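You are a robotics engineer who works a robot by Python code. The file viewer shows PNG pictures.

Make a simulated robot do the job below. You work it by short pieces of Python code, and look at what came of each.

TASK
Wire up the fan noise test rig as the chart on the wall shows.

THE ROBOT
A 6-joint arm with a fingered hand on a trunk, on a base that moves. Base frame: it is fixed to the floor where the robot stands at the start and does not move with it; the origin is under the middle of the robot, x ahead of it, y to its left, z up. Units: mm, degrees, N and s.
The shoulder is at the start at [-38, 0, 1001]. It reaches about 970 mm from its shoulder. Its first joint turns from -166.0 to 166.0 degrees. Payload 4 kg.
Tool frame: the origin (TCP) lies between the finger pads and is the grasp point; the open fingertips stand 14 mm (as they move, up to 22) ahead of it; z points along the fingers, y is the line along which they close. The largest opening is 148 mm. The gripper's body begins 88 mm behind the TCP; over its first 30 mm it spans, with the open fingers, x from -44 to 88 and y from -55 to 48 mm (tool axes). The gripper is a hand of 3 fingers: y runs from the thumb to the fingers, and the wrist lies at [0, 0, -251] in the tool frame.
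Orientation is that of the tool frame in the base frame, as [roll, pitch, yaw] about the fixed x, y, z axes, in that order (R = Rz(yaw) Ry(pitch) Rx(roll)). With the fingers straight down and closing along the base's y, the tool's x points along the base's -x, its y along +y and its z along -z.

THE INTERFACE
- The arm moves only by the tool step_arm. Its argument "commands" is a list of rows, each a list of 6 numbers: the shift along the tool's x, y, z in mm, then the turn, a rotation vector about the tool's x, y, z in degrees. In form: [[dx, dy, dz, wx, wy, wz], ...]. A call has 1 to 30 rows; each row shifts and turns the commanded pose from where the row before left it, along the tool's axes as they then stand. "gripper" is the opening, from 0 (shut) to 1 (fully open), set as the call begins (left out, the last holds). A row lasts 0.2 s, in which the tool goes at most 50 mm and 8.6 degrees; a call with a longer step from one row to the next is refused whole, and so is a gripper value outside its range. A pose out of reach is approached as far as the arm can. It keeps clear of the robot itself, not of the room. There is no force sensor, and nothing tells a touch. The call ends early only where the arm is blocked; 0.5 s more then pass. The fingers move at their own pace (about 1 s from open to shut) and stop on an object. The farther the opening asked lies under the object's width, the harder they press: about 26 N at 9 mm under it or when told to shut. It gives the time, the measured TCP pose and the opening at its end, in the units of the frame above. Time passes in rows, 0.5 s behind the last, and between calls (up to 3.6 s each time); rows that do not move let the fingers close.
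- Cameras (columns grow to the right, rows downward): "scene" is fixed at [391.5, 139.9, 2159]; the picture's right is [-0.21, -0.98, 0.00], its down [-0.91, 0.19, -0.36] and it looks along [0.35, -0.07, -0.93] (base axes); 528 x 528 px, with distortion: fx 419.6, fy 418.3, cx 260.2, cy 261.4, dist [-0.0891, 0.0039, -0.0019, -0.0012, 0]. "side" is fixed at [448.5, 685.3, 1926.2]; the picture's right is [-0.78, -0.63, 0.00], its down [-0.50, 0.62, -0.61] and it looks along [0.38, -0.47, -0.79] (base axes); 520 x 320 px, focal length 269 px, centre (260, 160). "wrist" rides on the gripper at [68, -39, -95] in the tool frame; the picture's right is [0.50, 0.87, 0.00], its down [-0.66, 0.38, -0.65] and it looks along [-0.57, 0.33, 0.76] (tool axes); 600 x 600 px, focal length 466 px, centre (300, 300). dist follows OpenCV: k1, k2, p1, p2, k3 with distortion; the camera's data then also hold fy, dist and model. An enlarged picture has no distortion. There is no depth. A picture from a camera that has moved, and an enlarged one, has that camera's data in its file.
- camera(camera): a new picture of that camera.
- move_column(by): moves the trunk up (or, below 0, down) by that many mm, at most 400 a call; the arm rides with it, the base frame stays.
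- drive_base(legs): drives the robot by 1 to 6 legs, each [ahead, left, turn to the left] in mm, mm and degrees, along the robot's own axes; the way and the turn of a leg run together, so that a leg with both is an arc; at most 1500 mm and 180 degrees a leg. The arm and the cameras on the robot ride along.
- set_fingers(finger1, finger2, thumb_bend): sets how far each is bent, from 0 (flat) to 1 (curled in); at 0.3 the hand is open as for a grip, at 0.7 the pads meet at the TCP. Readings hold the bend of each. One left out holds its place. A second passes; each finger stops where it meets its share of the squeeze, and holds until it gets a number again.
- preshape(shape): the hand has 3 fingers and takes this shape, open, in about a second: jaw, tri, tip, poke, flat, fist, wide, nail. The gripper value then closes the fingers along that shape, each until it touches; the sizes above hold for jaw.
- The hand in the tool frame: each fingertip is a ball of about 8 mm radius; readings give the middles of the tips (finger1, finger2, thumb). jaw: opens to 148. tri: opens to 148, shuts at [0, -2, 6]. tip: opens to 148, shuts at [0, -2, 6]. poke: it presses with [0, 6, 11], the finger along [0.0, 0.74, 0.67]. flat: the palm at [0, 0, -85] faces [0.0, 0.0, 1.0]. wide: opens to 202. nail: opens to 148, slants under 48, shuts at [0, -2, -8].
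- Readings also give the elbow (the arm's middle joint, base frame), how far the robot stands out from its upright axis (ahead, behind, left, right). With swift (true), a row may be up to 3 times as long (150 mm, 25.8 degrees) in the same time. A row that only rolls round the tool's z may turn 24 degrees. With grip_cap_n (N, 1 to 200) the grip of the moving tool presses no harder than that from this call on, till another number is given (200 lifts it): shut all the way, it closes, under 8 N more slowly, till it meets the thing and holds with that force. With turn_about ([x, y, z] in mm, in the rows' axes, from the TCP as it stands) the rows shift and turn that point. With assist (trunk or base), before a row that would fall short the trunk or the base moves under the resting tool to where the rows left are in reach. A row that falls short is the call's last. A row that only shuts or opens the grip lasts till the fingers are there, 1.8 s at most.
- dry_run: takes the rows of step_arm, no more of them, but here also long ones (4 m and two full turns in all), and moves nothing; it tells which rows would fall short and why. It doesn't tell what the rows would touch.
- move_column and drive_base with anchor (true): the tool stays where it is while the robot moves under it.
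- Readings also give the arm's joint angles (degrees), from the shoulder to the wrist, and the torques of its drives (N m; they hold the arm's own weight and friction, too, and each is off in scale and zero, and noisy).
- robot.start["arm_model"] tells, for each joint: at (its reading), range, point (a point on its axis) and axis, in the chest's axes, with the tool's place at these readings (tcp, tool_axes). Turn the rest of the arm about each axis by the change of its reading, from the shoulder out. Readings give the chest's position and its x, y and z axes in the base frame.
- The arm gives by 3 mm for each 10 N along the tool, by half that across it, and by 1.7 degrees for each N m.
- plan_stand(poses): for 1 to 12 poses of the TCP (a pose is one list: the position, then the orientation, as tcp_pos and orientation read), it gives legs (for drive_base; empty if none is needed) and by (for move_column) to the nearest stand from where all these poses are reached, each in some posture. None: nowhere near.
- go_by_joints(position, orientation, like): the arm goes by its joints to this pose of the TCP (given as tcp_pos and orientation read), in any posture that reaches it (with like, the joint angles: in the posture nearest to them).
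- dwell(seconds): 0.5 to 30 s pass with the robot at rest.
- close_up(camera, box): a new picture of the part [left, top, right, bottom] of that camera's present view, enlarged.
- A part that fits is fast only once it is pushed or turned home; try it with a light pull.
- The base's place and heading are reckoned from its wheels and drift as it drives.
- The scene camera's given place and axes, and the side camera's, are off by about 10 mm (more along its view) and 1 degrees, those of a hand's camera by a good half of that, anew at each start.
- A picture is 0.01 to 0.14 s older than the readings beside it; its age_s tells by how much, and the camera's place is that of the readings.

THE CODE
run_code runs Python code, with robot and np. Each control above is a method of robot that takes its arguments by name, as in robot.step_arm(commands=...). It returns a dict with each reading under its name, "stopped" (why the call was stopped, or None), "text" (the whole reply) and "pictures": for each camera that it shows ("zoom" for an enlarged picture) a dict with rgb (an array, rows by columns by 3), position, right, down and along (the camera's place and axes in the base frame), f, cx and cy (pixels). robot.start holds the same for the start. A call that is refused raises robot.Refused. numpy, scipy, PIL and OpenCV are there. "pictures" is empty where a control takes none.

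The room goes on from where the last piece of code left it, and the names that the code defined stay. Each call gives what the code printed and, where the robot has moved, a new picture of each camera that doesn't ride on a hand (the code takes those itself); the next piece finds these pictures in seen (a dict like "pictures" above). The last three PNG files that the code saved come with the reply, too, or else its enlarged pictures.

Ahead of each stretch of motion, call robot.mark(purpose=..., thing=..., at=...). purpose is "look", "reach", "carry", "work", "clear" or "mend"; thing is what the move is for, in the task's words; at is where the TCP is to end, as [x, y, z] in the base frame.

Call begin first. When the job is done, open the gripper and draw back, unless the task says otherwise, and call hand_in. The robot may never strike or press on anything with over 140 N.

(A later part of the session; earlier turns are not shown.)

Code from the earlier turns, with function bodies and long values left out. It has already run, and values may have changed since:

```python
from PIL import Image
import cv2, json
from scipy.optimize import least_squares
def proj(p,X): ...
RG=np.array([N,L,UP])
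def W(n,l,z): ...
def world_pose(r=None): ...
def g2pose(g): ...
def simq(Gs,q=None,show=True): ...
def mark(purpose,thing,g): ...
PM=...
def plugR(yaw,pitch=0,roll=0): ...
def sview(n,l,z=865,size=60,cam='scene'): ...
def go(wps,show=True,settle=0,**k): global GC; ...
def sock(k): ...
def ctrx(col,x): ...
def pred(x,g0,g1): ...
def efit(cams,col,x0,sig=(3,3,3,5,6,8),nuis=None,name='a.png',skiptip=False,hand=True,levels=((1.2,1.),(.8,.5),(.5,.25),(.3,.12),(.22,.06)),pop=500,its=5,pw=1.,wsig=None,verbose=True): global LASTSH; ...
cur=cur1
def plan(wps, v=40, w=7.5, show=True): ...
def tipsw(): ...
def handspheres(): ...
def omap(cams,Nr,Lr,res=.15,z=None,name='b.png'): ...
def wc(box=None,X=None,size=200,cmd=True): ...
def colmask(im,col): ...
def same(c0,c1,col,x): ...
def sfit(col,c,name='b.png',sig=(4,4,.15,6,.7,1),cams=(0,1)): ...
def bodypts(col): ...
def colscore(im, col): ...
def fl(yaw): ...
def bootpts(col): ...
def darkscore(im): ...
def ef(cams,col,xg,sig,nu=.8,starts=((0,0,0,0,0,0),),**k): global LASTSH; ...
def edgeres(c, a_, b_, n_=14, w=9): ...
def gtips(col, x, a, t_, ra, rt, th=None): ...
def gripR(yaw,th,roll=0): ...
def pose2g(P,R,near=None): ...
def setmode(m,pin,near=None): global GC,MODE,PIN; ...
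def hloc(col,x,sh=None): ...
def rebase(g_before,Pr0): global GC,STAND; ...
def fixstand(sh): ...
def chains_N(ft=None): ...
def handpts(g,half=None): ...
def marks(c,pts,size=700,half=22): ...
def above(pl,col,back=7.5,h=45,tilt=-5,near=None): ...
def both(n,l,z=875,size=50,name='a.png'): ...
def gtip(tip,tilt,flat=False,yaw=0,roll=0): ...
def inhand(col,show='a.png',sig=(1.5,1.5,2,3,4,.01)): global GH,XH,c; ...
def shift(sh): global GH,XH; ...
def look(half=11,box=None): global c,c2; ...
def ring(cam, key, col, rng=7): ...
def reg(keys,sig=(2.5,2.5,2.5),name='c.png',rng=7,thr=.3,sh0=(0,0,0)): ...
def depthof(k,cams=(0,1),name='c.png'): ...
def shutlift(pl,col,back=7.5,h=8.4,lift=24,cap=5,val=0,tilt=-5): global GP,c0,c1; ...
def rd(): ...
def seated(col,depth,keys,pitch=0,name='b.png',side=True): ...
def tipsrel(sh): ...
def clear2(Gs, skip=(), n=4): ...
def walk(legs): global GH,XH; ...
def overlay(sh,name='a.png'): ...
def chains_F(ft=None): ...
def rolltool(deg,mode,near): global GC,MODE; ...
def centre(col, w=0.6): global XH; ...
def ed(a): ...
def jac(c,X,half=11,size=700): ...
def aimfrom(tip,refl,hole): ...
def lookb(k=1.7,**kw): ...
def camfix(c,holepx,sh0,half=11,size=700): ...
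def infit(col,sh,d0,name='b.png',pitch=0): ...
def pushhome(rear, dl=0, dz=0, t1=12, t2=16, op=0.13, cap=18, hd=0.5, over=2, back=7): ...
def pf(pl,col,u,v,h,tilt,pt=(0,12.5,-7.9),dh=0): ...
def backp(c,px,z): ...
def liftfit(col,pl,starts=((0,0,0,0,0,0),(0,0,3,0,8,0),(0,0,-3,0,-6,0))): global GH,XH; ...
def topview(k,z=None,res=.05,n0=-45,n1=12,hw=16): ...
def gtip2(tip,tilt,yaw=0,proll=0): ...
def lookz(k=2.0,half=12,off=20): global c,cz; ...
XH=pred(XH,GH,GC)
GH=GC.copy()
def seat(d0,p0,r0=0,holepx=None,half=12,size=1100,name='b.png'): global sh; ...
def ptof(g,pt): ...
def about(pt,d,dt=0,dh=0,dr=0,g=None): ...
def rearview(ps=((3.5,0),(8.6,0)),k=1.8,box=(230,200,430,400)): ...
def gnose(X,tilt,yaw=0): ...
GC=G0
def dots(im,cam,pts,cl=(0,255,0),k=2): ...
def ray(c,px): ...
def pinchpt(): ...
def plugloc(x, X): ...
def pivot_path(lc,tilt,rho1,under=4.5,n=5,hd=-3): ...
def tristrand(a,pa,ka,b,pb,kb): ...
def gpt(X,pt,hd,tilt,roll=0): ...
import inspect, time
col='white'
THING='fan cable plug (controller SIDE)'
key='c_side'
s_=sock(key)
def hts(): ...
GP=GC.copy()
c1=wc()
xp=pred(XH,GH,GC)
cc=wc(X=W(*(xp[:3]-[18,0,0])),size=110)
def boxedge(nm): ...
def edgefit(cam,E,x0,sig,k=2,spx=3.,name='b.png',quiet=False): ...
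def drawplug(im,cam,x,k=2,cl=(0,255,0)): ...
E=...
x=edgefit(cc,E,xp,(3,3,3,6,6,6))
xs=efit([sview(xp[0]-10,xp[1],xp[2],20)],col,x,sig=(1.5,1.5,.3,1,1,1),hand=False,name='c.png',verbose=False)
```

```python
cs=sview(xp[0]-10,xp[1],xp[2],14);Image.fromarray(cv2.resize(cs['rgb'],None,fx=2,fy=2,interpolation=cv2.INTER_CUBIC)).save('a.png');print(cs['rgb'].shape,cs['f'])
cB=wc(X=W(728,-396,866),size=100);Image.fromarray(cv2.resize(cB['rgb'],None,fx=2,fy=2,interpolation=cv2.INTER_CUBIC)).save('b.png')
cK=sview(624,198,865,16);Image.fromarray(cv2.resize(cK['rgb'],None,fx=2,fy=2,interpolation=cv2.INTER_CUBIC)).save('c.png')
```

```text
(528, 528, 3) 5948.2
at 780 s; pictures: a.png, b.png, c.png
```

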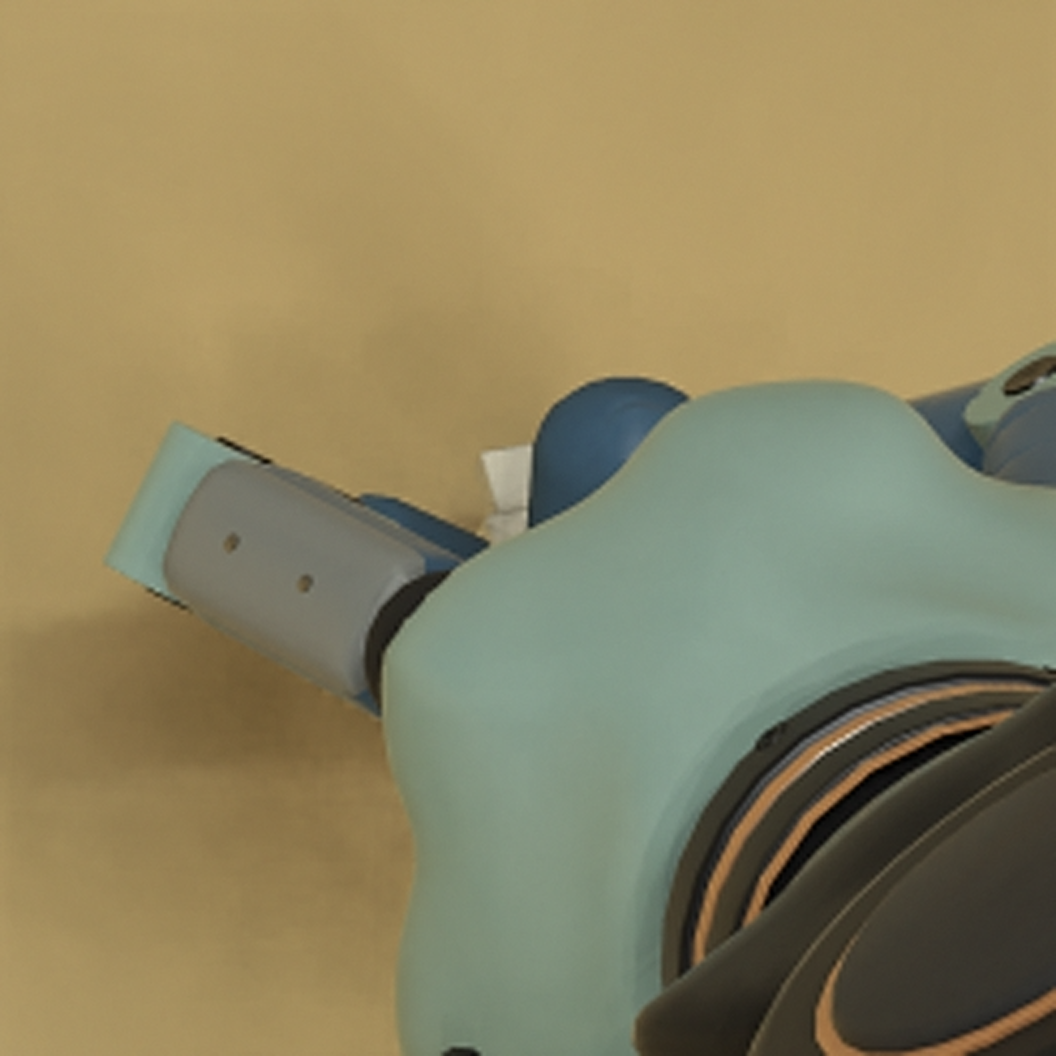

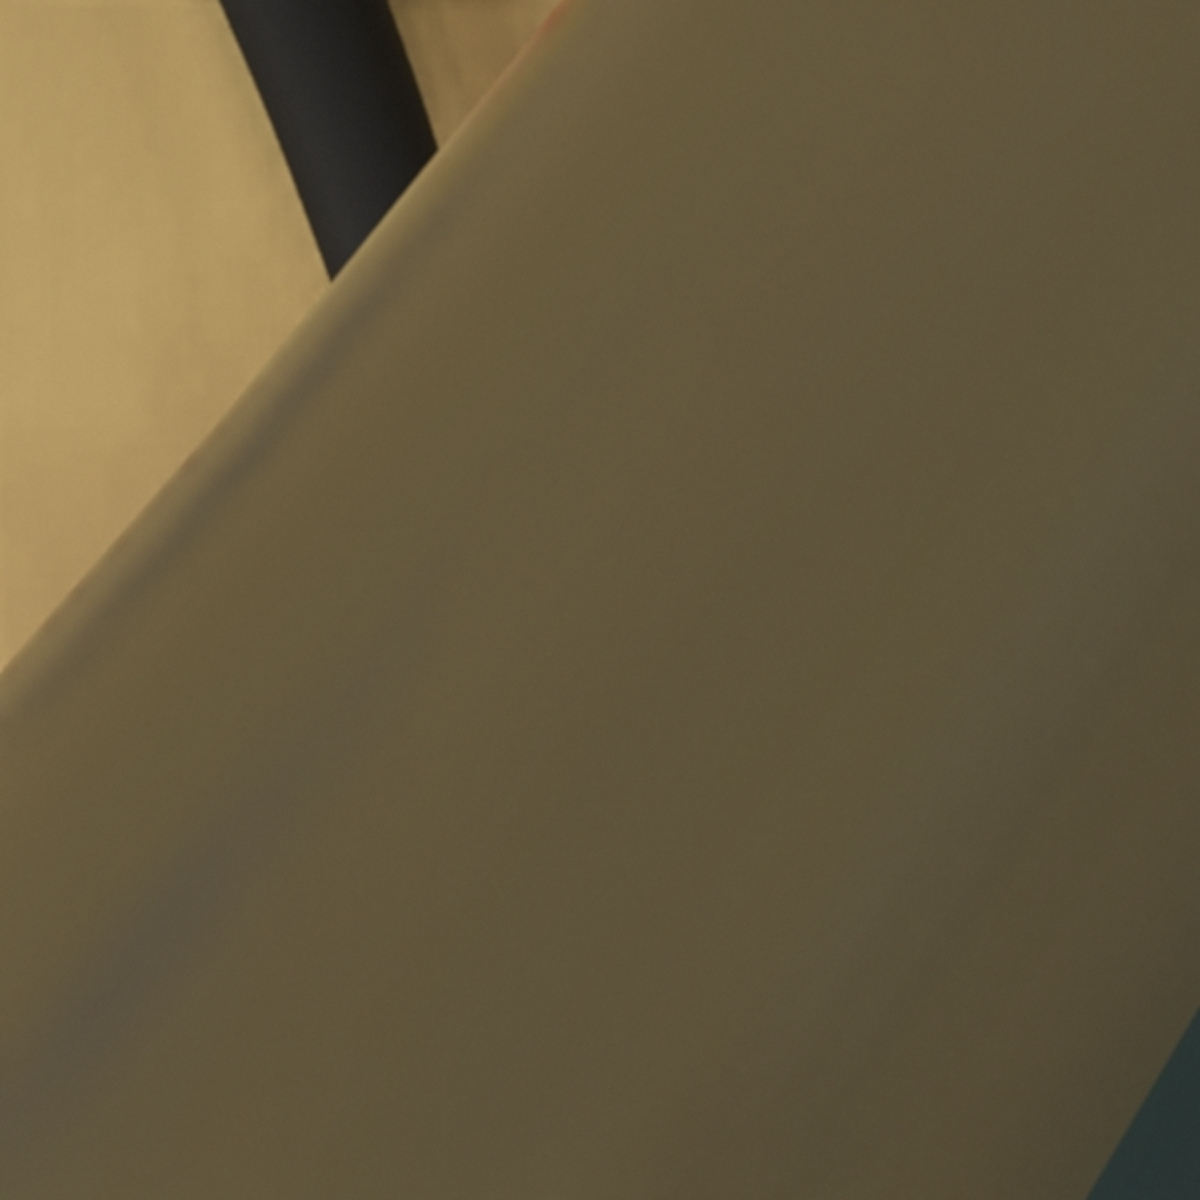

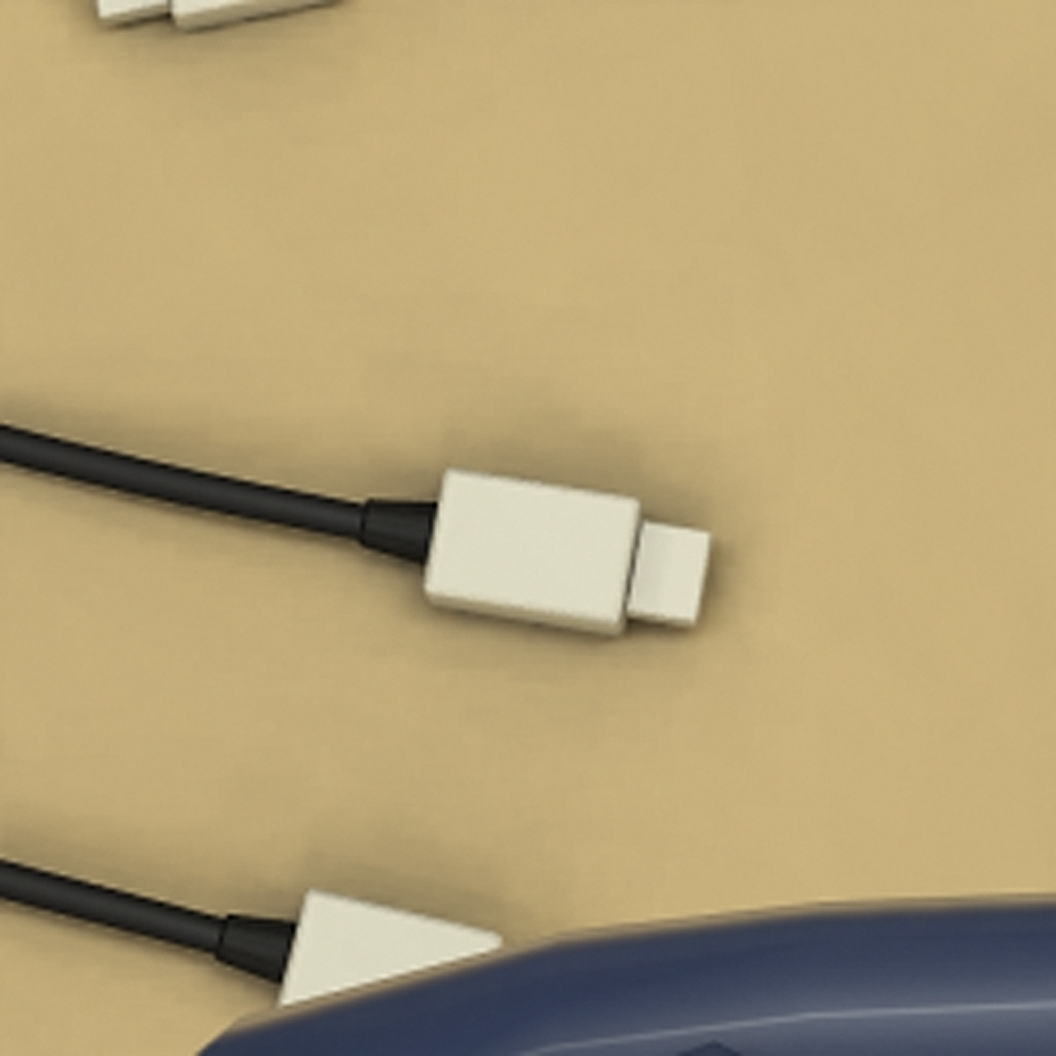

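```python
WB=dict(b=[22.,14.,9.],t=[8.,10.,5.],rb=.9)
def boxedge(nm,rb=0,D=None):
    D=D or WB;b=D['b'];t_=D['t'];X0,X1,Y,Z=-b[0]-t_[0]+rb,-t_[0]-rb,b[1]/2-rb,b[2]/2-rb
    if nm[0]=='t': X0,X1,Y,Z=-t_[0],0,t_[1]/2,t_[2]/2;nm=nm[1:]
    d={'R':(0,X0),'F':(0,X1),'l':(1,Y),'r':(1,-Y),'U':(2,Z),'D':(2,-Z)};p=np.array([[X0,-Y,-Z],[X1,Y,Z]],float)
    for ch in nm: p[:,d[ch][0]]=d[ch][1]
    return p
NRM={'R':(-1,0,0),'F':(1,0,0),'l':(0,1,0),'r':(0,-1,0),'U':(0,0,1),'D':(0,0,-1)}
def edgeline(cam,x,nm,rb,k=2,D=None):
    Rm=plugR(*x[3:]);o=W(*x[:3]);P_=o+boxedge(nm,rb,D)@Rm.T
    if nm[0]!='t':
        n1,n2=(Rm@NRM[nm[0]],Rm@NRM[nm[1]]);v=P_.mean(0)-cam['position'];bis=(n1+n2)/2**.5
        if (n1@v)*(n2@v)<0:
            m=np.cross(P_[1]-P_[0],v);m/=np.linalg.norm(m);bis=m*np.sign(m@bis)
        P_=P_+rb*bis
    return proj(cam,P_)*k+(k-1)/2
def drawplug(im,cam,x,k=2,cl=(0,255,0),names='lU lD rU RU RD Rl Rr FU Fl tlU tlD trU tFU tFl tFD tFr'):
    for nm in names.split():
        a,b=edgeline(cam,x,nm,WB['rb'],k);cv2.line(im,tuple(a.round().astype(int).tolist()),tuple(b.round().astype(int).tolist()),cl,1,cv2.LINE_AA)
def eres(cam,x,E,rb,k=2,D=None):
    r=[]
    for nm,(pts,w_) in E.items():
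        a,b=edgeline(cam,x,nm,rb,k,D);d=(b-a)/np.linalg.norm(b-a);r+=[((p[0]-a[0])*d[1]-(p[1]-a[1])*d[0])*w_ for p in pts]
    return np.array(r)
Es={'tFU':([(490,451),(528,446)],1),'tlD':([(487,477),(494,505)],1),'FU':([(495,514),(525,510)],.5)}
def f_(v):
    x=v[:6];xs=x+np.r_[rd()+v[7:10],0,0,0]
    P,R=g2pose(GC);mid=(np.array([-1.3,4.4,-8.6])@R.T+P)@RG.T
    return np.r_[eres(cc,x,E,v[6])/3,eres(cs,xs,Es,v[6])/2,v[7:10]/.7,plugloc(x,mid)[1]/.7,(v[6]-.9)/.5]
o=least_squares(f_,np.r_[xp,.9,0,0,0]);print(o.x,np.sqrt(np.diag(np.linalg.inv(o.jac.T@o.jac))));print(o.fun.round(1));x=o.x[:6];WB['rb']=o.x[6]
print(hloc(col,x,np.zeros(3)))
im=cv2.resize(np.clip(cc['rgb']*1.4,0,255).astype(np.uint8),None,fx=2,fy=2,interpolation=cv2.INTER_CUBIC);drawplug(im,cc,x);Image.fromarray(im).save('b.png')
```

```text
[ 791.86 -229.41  884.36    0.78   -1.48   -1.77    1.16    0.97   -1.4     0.71] [0.5  0.44 0.35 0.45 0.33 0.8  0.16 0.4  0.37 0.67]
[ 0.2  0.1  0.1 -0.8  0.  -0.7 -0.5 -0.  -0.5 -0.5 -0.2  1.3 -0.6  0.1  0.6  1.3  1.7  0.4  0.5 -0.5  0.4 -0.6 -0.1 -0.6 -0.2  1.4 -2.   1.   2.2  0.5]
[[  5.95  14.69   7.76]
 [  6.68 -11.4    6.34]
 [  9.59   2.58   8.14]]
at 780 s; pictures: b.png
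```

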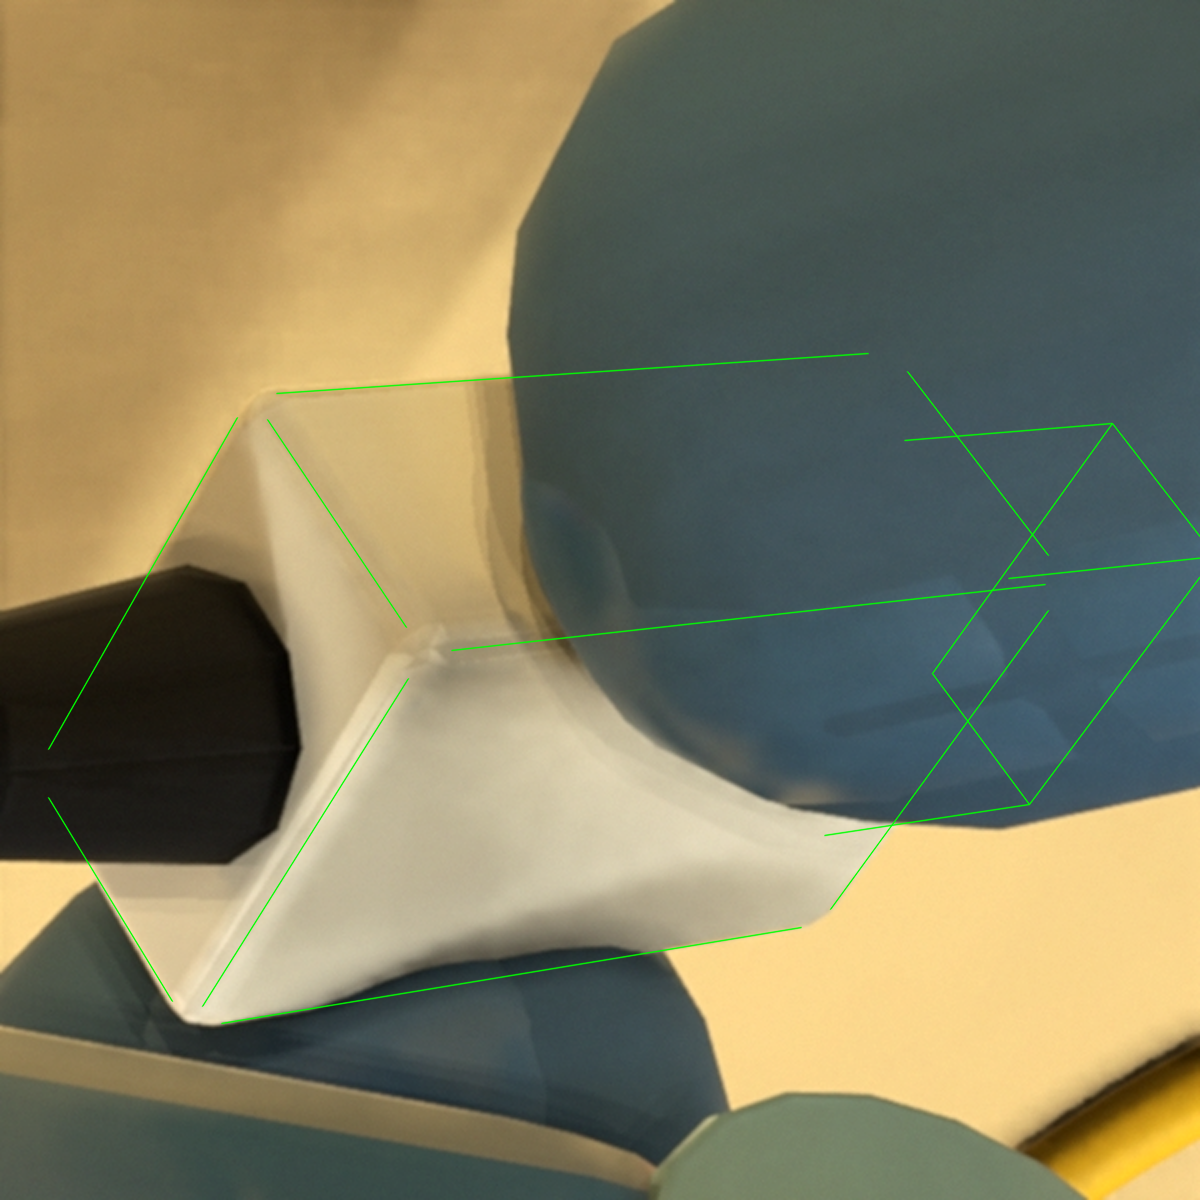

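```python
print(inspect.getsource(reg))
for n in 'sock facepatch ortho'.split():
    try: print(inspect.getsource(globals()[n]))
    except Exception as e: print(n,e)
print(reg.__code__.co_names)
XH,GH=x.copy(),GC.copy()
g1=gtip2(s_+[-14,13,-1],38,yaw=3);print(g1,pred(XH,GH,g1))
gm=np.r_[(GC[:3]+g1[:3])/2+[0,0,8],(GC[3:]+g1[3:])/2]
Gs,ok=plan([gm,g1],v=26);print(clear2(Gs));simq(Gs)
for d,t_ in ((0,38),(4,36),(8,33)):
    g=gtip2(s_+[d,0,0],t_,yaw=1);print(d,t_,clear2([g]))
```

```text
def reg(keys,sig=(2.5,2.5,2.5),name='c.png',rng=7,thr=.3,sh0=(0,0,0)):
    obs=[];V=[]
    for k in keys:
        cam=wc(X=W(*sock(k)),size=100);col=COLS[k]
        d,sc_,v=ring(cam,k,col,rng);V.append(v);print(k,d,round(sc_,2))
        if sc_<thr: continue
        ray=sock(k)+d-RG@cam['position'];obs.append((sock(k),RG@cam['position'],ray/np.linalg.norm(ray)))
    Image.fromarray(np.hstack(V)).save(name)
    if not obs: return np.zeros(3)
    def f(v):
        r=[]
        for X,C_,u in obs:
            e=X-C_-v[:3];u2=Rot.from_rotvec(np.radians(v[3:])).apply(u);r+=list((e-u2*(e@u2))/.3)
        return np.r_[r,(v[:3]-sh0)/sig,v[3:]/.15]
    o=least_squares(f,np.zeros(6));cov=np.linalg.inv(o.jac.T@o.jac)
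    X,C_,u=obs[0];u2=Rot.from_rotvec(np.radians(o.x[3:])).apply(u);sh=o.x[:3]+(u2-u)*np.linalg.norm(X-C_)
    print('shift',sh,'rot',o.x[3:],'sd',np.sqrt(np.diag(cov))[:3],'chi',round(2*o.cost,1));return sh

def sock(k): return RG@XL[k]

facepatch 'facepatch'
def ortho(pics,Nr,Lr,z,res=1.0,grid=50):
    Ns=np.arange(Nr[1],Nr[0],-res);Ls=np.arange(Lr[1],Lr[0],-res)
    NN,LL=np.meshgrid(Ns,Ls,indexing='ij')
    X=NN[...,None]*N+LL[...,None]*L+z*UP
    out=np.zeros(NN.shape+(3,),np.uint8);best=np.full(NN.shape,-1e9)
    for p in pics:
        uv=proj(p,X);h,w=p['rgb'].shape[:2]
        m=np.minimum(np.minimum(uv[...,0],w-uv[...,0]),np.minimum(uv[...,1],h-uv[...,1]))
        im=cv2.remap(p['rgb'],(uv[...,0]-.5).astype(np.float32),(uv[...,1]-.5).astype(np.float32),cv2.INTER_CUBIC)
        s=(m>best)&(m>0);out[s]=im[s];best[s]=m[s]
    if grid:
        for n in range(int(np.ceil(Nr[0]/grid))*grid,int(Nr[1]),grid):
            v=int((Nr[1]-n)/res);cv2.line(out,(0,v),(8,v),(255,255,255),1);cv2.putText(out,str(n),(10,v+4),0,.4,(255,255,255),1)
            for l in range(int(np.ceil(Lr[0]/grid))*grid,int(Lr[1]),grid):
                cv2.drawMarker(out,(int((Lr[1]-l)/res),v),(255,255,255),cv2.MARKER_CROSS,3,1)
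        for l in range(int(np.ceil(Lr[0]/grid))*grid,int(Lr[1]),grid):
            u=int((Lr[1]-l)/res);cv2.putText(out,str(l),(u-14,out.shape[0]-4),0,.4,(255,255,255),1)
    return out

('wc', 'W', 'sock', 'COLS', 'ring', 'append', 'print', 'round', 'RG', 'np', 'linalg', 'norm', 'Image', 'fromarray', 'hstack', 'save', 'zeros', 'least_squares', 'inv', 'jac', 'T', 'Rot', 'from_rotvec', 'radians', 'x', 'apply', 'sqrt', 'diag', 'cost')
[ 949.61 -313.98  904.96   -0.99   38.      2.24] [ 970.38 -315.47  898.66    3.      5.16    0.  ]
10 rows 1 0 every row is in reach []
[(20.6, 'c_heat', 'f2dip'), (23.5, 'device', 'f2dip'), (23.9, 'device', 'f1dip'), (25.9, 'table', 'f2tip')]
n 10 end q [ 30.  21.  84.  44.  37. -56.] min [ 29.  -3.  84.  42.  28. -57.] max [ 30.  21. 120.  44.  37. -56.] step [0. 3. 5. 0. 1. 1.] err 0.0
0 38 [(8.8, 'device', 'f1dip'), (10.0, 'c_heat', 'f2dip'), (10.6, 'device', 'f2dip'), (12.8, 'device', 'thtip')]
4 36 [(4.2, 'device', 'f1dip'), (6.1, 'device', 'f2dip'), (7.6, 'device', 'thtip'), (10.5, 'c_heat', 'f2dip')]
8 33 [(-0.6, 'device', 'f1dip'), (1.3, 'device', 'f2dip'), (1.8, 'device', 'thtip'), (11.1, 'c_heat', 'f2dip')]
at 780 s; pictures: scene, side
```

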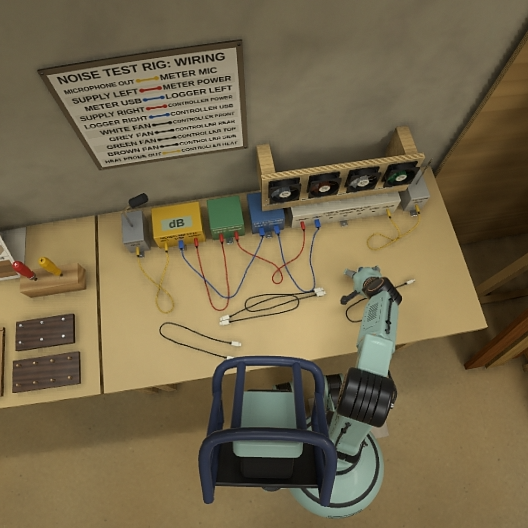

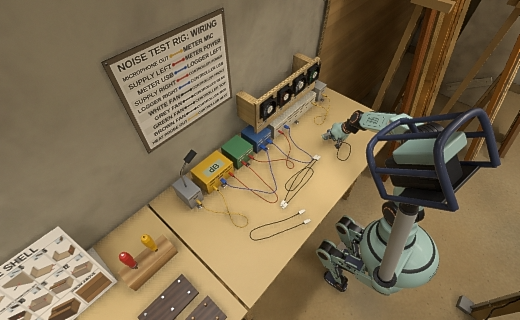

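```python
cf=wc(box=(0,0,600,600));im=cv2.resize(cf['rgb'],(1200,1200))
def inview(g,X):
    P0,R0=g2pose(GC);P1,R1=g2pose(g);return proj(cf,P0+R0@R1.T@(W(*X)-P1))
for i,(dn,dl,dz) in enumerate(((0,0,0),(-14,13,-1),(-14,18,-3),(-10,12,-4),(-8,10,-5),(-14,10,-10))):
    g=gtip2(s_+[dn,dl,dz],38,yaw=3);uv=inview(g,s_)*2;cv2.circle(im,tuple(uv.astype(int).tolist()),4,(0,255,0),-1);cv2.putText(im,str(i),tuple((uv+5).astype(int).tolist()),0,.6,(255,255,255),1)
    if i==0:
        for k in ('c_top','c_heat','c_rear'): cv2.circle(im,tuple((inview(g,sock(k))*2).astype(int).tolist()),4,(255,0,0),-1)
Image.fromarray(im).save('a.png')
```

```text
at 780 s; pictures: a.png
```

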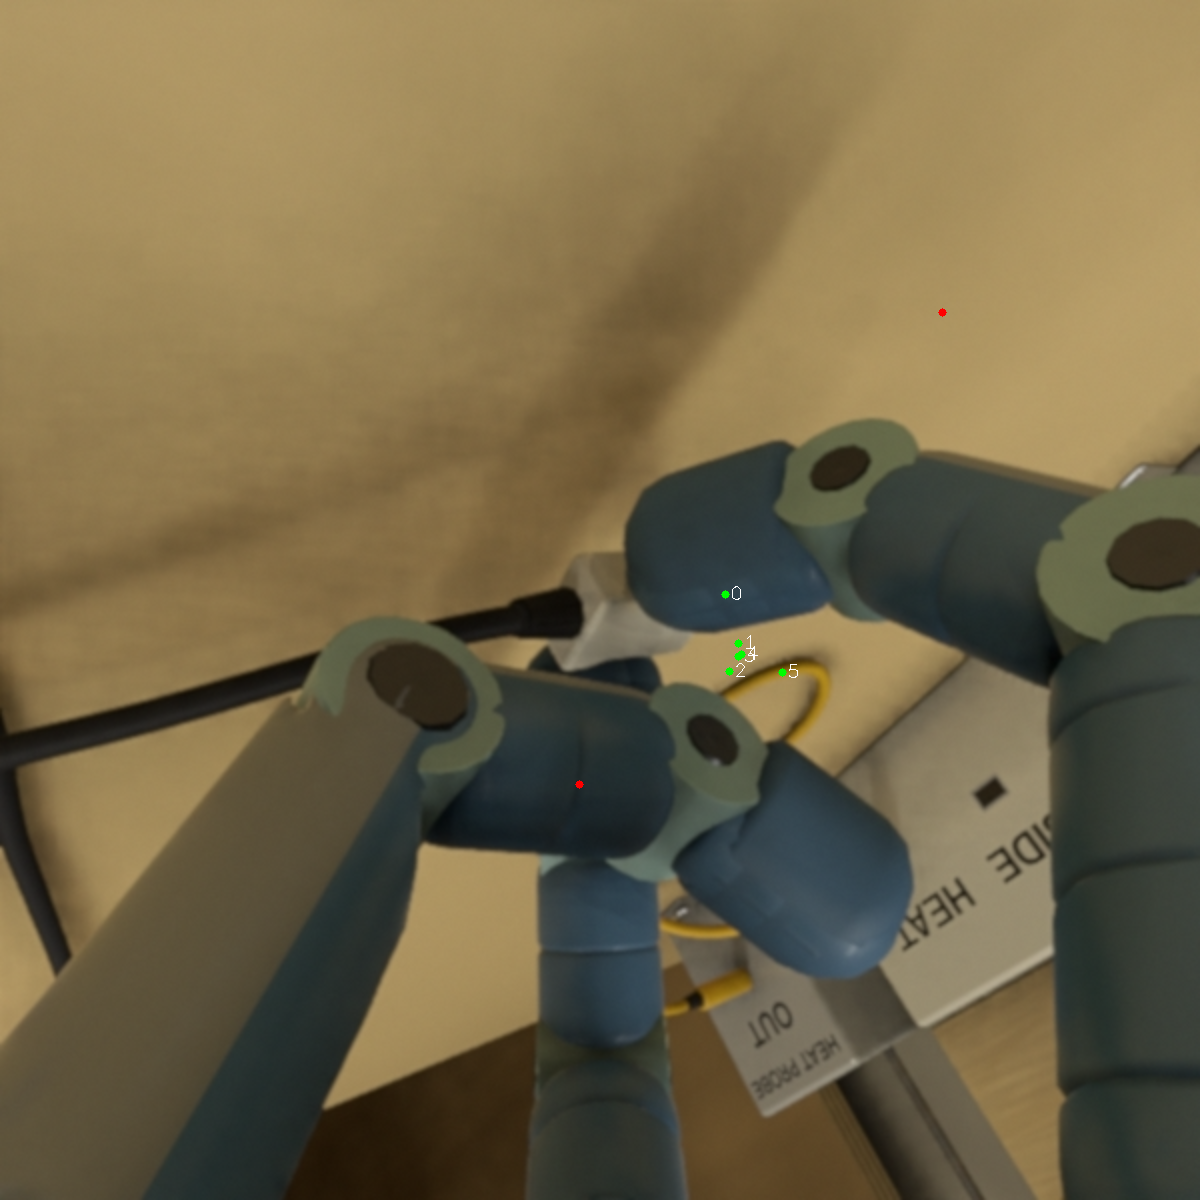

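```python
cc0=cc;x_hand0=(XH.copy(),GH.copy())
g1=gtip2(s_+[-13,11,-9],38,yaw=3)
gm=np.r_[(GC[:3]+g1[:3])/2+[0,0,10],(GC[3:]+g1[3:])/2]
mark('carry',THING,gtip2(s_+[4,0,0],36))
go([gm,g1],cmd=True,v=24);print(rd(),cur['fingertips'])
cf=wc(box=(0,0,600,600));Image.fromarray(cv2.resize(cf['rgb'],(1200,1200))).save('a.png')
xp=pred(XH,GH,GC)
cc=wc(X=W(*(xp[:3]-[18,0,0])),size=110);im=cv2.resize(np.clip(cc['rgb']*1.4,0,255).astype(np.uint8),None,fx=2,fy=2,interpolation=cv2.INTER_CUBIC);drawplug(im,cc,xp);Image.fromarray(im).save('b.png')
sh=reg([key,'c_top'],sh0=rd())
```

```text
t 782.1 g [ 950.15 -319.06  896.11   -1.53   37.4     1.7 ] err [-0.46 -3.08 -0.85 -0.55 -0.6  -0.54] q [ 30.3  21.9  83.6  42.4  36.2 -54.7] tips [[11.9, 3.7, -9.2], [-13.7, 4.7, -8.4]]
[-0.36 -1.08 -1.05] [[11.9, 3.7, -9.2], [-13.7, 4.7, -8.4], [-0.6, 28.4, -40.4]]
c_side [0.  0.4 0.9] 0.92
c_top [0.  1.8 1.1] 0.7
shift [ 2.61 -2.26 -1.83] rot [-0.01 -0.    0.02] sd [1.06 0.56 0.52] chi 2.4
at 782 s; pictures: scene, side, a.png, b.png, c.png
```

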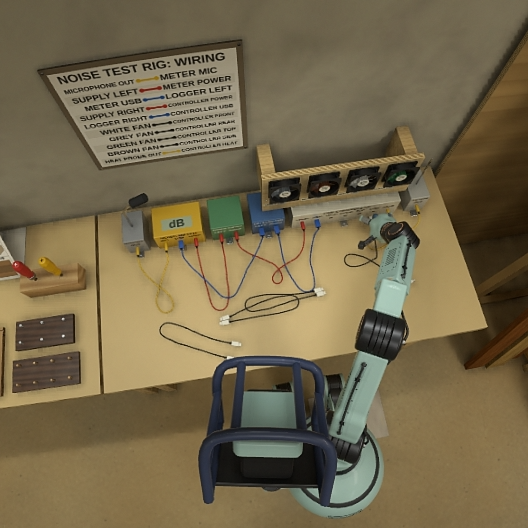

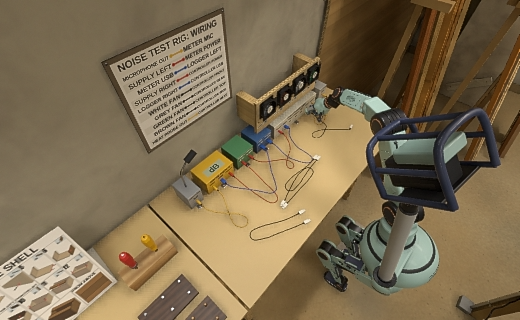

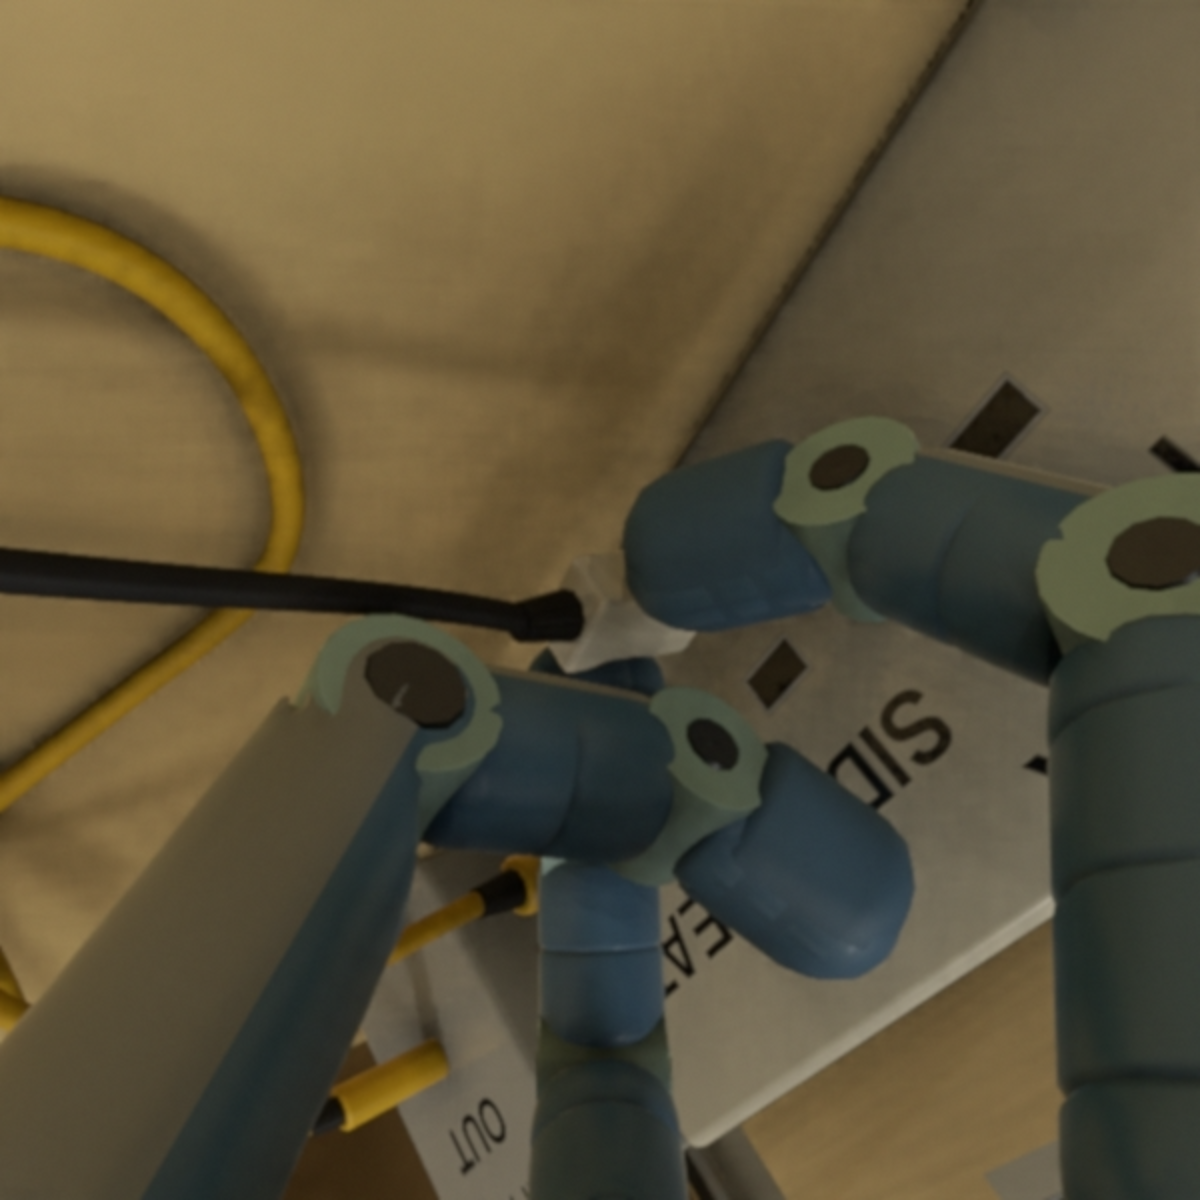

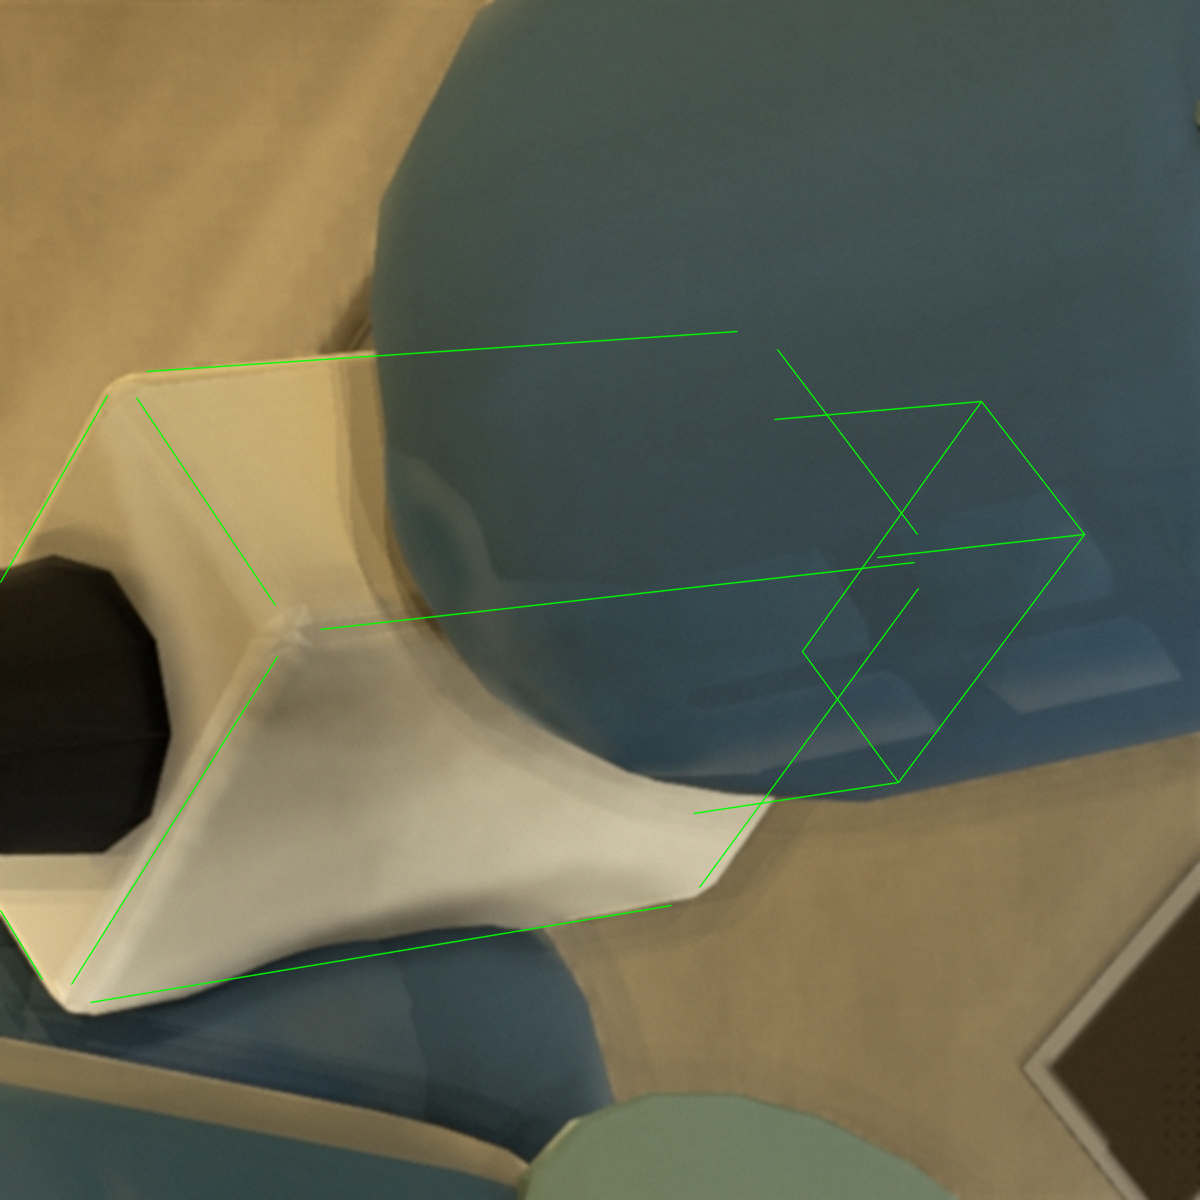

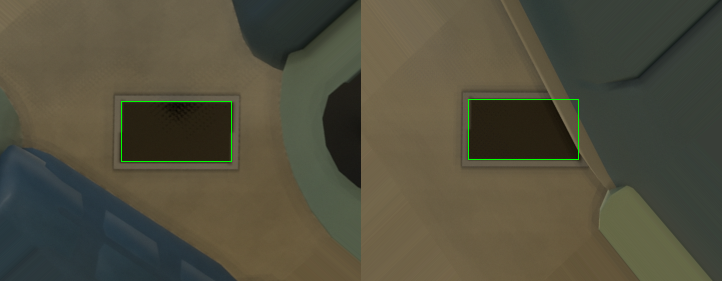

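```python
from scipy.ndimage import map_coordinates, gaussian_filter
from scipy.optimize import minimize
def autoedges(cam,x,rng=10,k=2):
    im=gaussian_filter(cam['rgb'].astype(float),(.8,.8,0));E={};ctr=proj(cam,W(*x[:3])+plugR(*x[3:])@[-19,0,0])
    for nm,ts in (('lD',np.linspace(.02,.98,25)),('RD',np.linspace(.03,.97,12)),('Rr',np.linspace(.03,.97,10)),('rU',np.r_[.0,.03,.06,np.linspace(.82,.99,6)]),('FU',np.linspace(.02,.98,16)),('trU',np.linspace(.1,.95,7)),('tFU',np.linspace(.05,.95,8))):
        a,b=edgeline(cam,x,nm,WB['rb'],1);d=(b-a)/np.linalg.norm(b-a);nv=np.array([-d[1],d[0]]);nv*=np.sign(nv@(a-ctr));pts=[]
        for t_ in ts:
            p=a+t_*(b-a);ss=np.arange(-rng-8,rng+8.01,.25)
            if not (12<p[0]<588 and 12<p[1]<588): continue
            pr=np.mean([[map_coordinates(im[...,ch],[p[1]+ss*nv[1]+o_*d[1],p[0]+ss*nv[0]+o_*d[0]],order=1,mode='nearest') for ch in range(3)] for o_ in (-3,-1.5,0,1.5,3)],0)
            g=np.linalg.norm(np.gradient(pr,axis=1),axis=0)*4;g[np.abs(ss)>rng]=0;g*=np.exp(-.5*(ss/rng)**2);i=g.argmax();inn=pr[:,max(0,i-20)];inn2=pr[:,max(0,i-32)]
            if g[i]<1.2 or min(inn[0],inn2[0])<70 or inn[0]<inn[2]+5 or abs(ss[i])>rng-.5: continue
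            if nm[0]=='t' and inn[2]/inn[0]<pr[2,min(i+20,len(ss)-1)]/pr[0,min(i+20,len(ss)-1)]-.02: continue
            pts.append((p+ss[i]*nv)*k+(k-1)/2)
        if pts: E[nm]=(pts,1)
    return E
def fitheld(name='b.png',sig=(1.5,1.5,1.5,3,3,1.5),sray=.15,rngs=(12,5,3),x0=None,skip=(),upd=True):
    global XH,GH,cc,E
    xp=pred(XH,GH,GC) if x0 is None else x0;cc=wc(X=W(*xp[:3])+plugR(*xp[3:])@[-21,0,0],size=120);x=xp.copy()
    cen=lambda x:RG@(W(*x[:3])+plugR(*x[3:])@[-23,0,4]);u=cen(xp)-RG@cc['position'];u/=np.linalg.norm(u)
    for r_ in rngs:
        E={k_:v for k_,v in autoedges(cc,x,r_).items() if k_ not in skip}
        o=least_squares(lambda x:np.r_[eres(cc,x,E,WB['rb'])/2.5,(cen(x)-cen(xp))/sig[:3],(x-xp)[3:]/sig[3:],(cen(x)-cen(xp))@u/sray],x,loss='soft_l1');x=o.x
    im=cv2.resize(np.clip(cc['rgb']*1.5,0,255).astype(np.uint8),None,fx=2,fy=2,interpolation=cv2.INTER_CUBIC);drawplug(im,cc,x)
    for nm,(pts,_) in E.items():
        for p in pts: cv2.circle(im,(int(round(p[0])),int(round(p[1]))),3,(255,0,0),-1)
    Image.fromarray(im).save(name);print('held',x,'d',x-xp,'rms',eres(cc,x,E,WB['rb']).std().round(1),{k_:len(v[0]) for k_,v in E.items()},'fingers',hloc(col,x,np.zeros(3))[:2].round(1).tolist())
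    if upd: XH,GH=x.copy(),GC.copy()
    return x
x=fitheld()
```

```text
held [ 970.83 -316.47  890.88    4.4     4.8    -1.75] d [-0.55  1.    0.23  1.4  -0.36 -1.75] rms 1.4 {'lD': 10, 'RD': 5, 'Rr': 6, 'rU': 9, 'FU': 4} fingers [[7.4, 14.1, 7.5], [6.2, -11.5, 5.8]]
at 782 s; pictures: b.png
```

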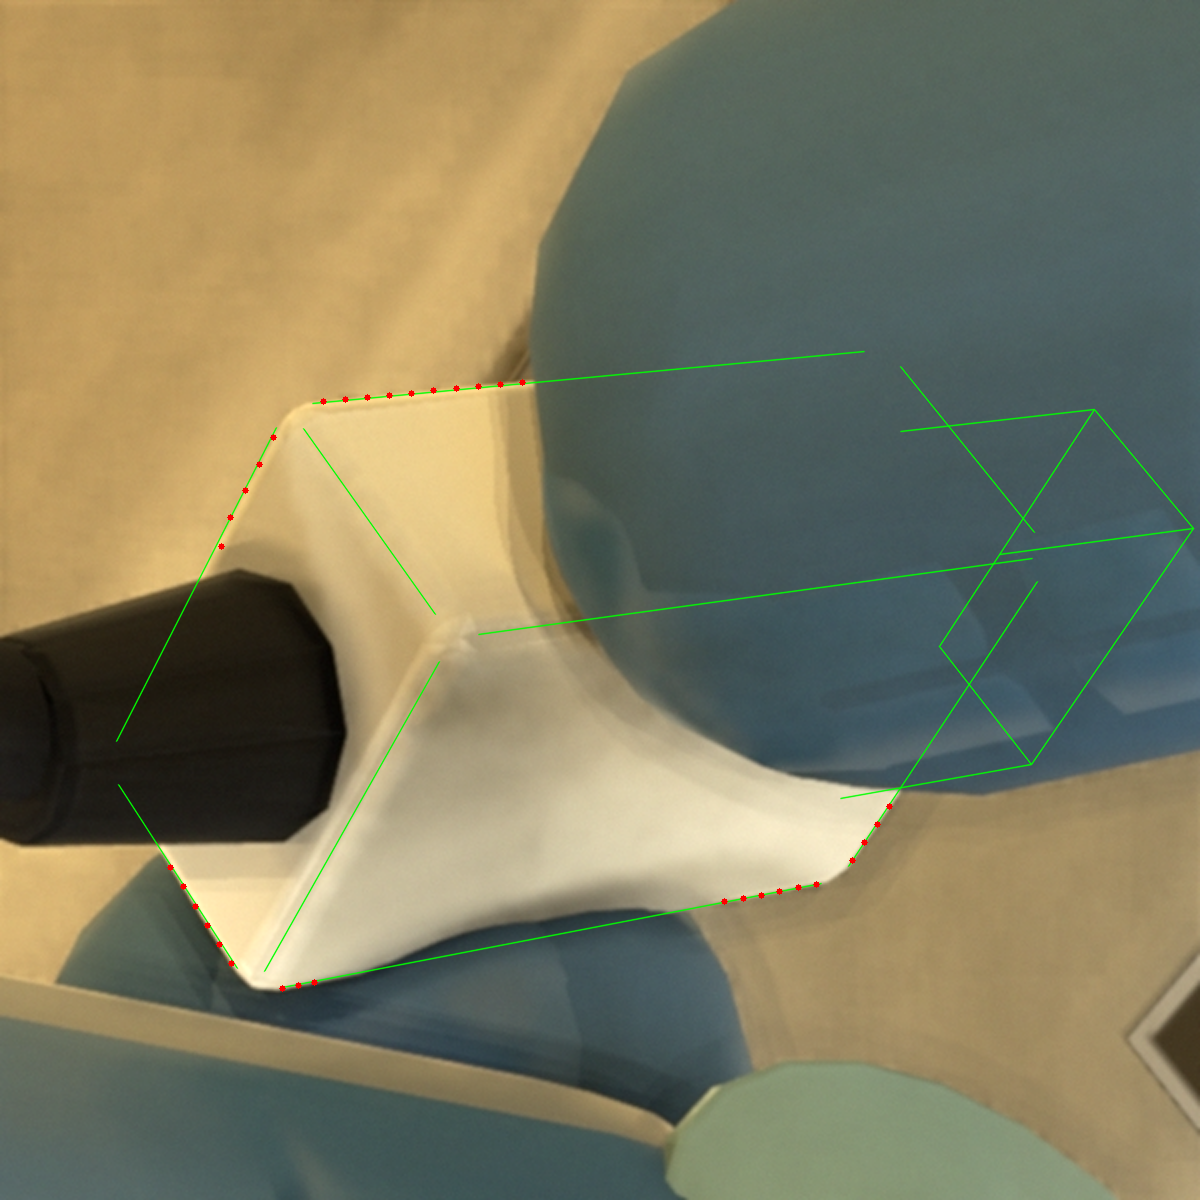

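```python
sh=reg([key],sh0=rd());shift(sh)
def facepic(box=(280,130,600,450)):
    cam=wc(box=box);im=cam['rgb'].astype(np.float32);m=np.ones(im.shape[:2],np.uint8)
    P0,R0=world_pose();P2,R2=g2pose(GC)
    for sp_ in handspheres():
        X=P2+R2@R0.T@(sp_[:3]-P0);z=(X-cam['position'])@cam['along']
        if z>20: cv2.circle(m,tuple(proj(cam,X).round().astype(int).tolist()),int(sp_[3]*cam['f']/z*.85),0,-1)
    sm=gaussian_filter(im,(1.5,1.5,0));bad=((sm[...,2]>sm[...,0]*1.02)|(sm[...,1]>sm[...,0]*1.03))&(sm.max(2)>25)
    bad=cv2.morphologyEx(bad.astype(np.uint8),cv2.MORPH_OPEN,np.ones((5,5),np.uint8));m[cv2.dilate(bad,np.ones((9,9),np.uint8))>0]=0
    if XH is not None:
        x=pred(XH,GH,GC);pts=np.array([W(*x[:3])+plugR(*x[3:])@[a,b,c_] for a in (-45,0) for b in (-8,8) for c_ in (-5.5,5.5)]);cv2.fillConvexPoly(m,cv2.convexHull(proj(cam,pts).round().astype(np.int32)),0)
    cam['mask']=m;return cam
def faceo(cam,d=np.zeros(3),res=.15,lr=(70,-45),zr=(45,-20)):
    zz,ll=np.meshgrid(np.arange(zr[0],zr[1],-res),np.arange(lr[0],lr[1],-res),indexing='ij')
    X=np.stack([np.full_like(ll,s_[0]),s_[1]+ll,s_[2]+zz],-1)-d;uv=proj(cam,X@RG).astype(np.float32)
    im=cv2.remap(cam['rgb'],uv[...,0],uv[...,1],cv2.INTER_LINEAR);m=cv2.remap(cam['mask'],uv[...,0],uv[...,1],cv2.INTER_NEAREST)
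    return im,m
def hp(im,m):
    g=np.log(im.astype(np.float32).mean(2)+10);mf=m.astype(np.float32);b=lambda a,s:cv2.GaussianBlur(a,(0,0),s)
    return b(g*mf,1.5)/(b(mf,1.5)+1e-3)-b(g*mf,10)/(b(mf,10)+1e-3)
def setref(**k):
    global REF,REFK
    REFK=k;cam=facepic();im,m=faceo(cam,**k);REF=(im,m,hp(im,m));Image.fromarray((np.clip(im*1.6,0,255)*(.35+.65*m[...,None])).astype(np.uint8)).save('c.png')
def track(sh0=None,sig=.8,name='c.png'):
    sh0=rd() if sh0 is None else sh0;cam=facepic();u=s_-RG@cam['position'];u/=np.linalg.norm(u);k_=np.ones((9,9),np.uint8)
    def sc(d):
        im,m=faceo(cam,d,**REFK);mm=cv2.erode(m*REF[1],k_)>0;a,b=hp(im,m)[mm],REF[2][mm];return (a@b)/np.sqrt((a@a)*(b@b)+1e-9)
    best=max(((sc(sh0+[0,a,b]),a,b) for a in np.arange(-3,3.1,1.) for b in np.arange(-3,3.1,1.)))
    o=minimize(lambda d:-sc(d)+.002*((d-sh0)@u/sig)**2,sh0+[0,best[1],best[2]],method='Nelder-Mead',options=dict(xatol=.02,fatol=1e-5,initial_simplex=sh0+[0,best[1],best[2]]+np.vstack([np.zeros(3),u*.8,np.eye(3)[1:]*.4])))
    d=o.x;im,m=faceo(cam,d,**REFK);v=np.dstack([im.mean(2)*(.3+.7*m),REF[0].mean(2)*(.3+.7*REF[1]),REF[0].mean(2)*(.3+.7*REF[1])]);Image.fromarray(np.clip(v*1.8,0,255).astype(np.uint8)).save(name)
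    x=pred(XH,GH,GC);tp=x[:3]+d;cp=RG@cam['position']+d;hit=cp+(tp-cp)*(s_[0]-cp[0])/(tp[0]-cp[0])
    print('track',d,'ncc',round(sc(d),3),'prior',sh0,'| tip rel',tp-s_,'sight hit',(hit-s_)[1:]);return d
setref()
both(s_[0]-10,s_[1]+5,s_[2],22,name='a.png');print(rd(),pred(XH,GH,GC)[:3]-s_)
```

```text
c_side [0.  0.4 0.9] 0.92
shift [ 0.07 -0.46 -0.93] rot [ 0.   -0.    0.01] sd [2.05 1.37 0.81] chi 0.1
[-0.44 -0.62 -0.13] [-13.48  11.54  -9.7 ]
at 782 s; pictures: c.png, a.png
```

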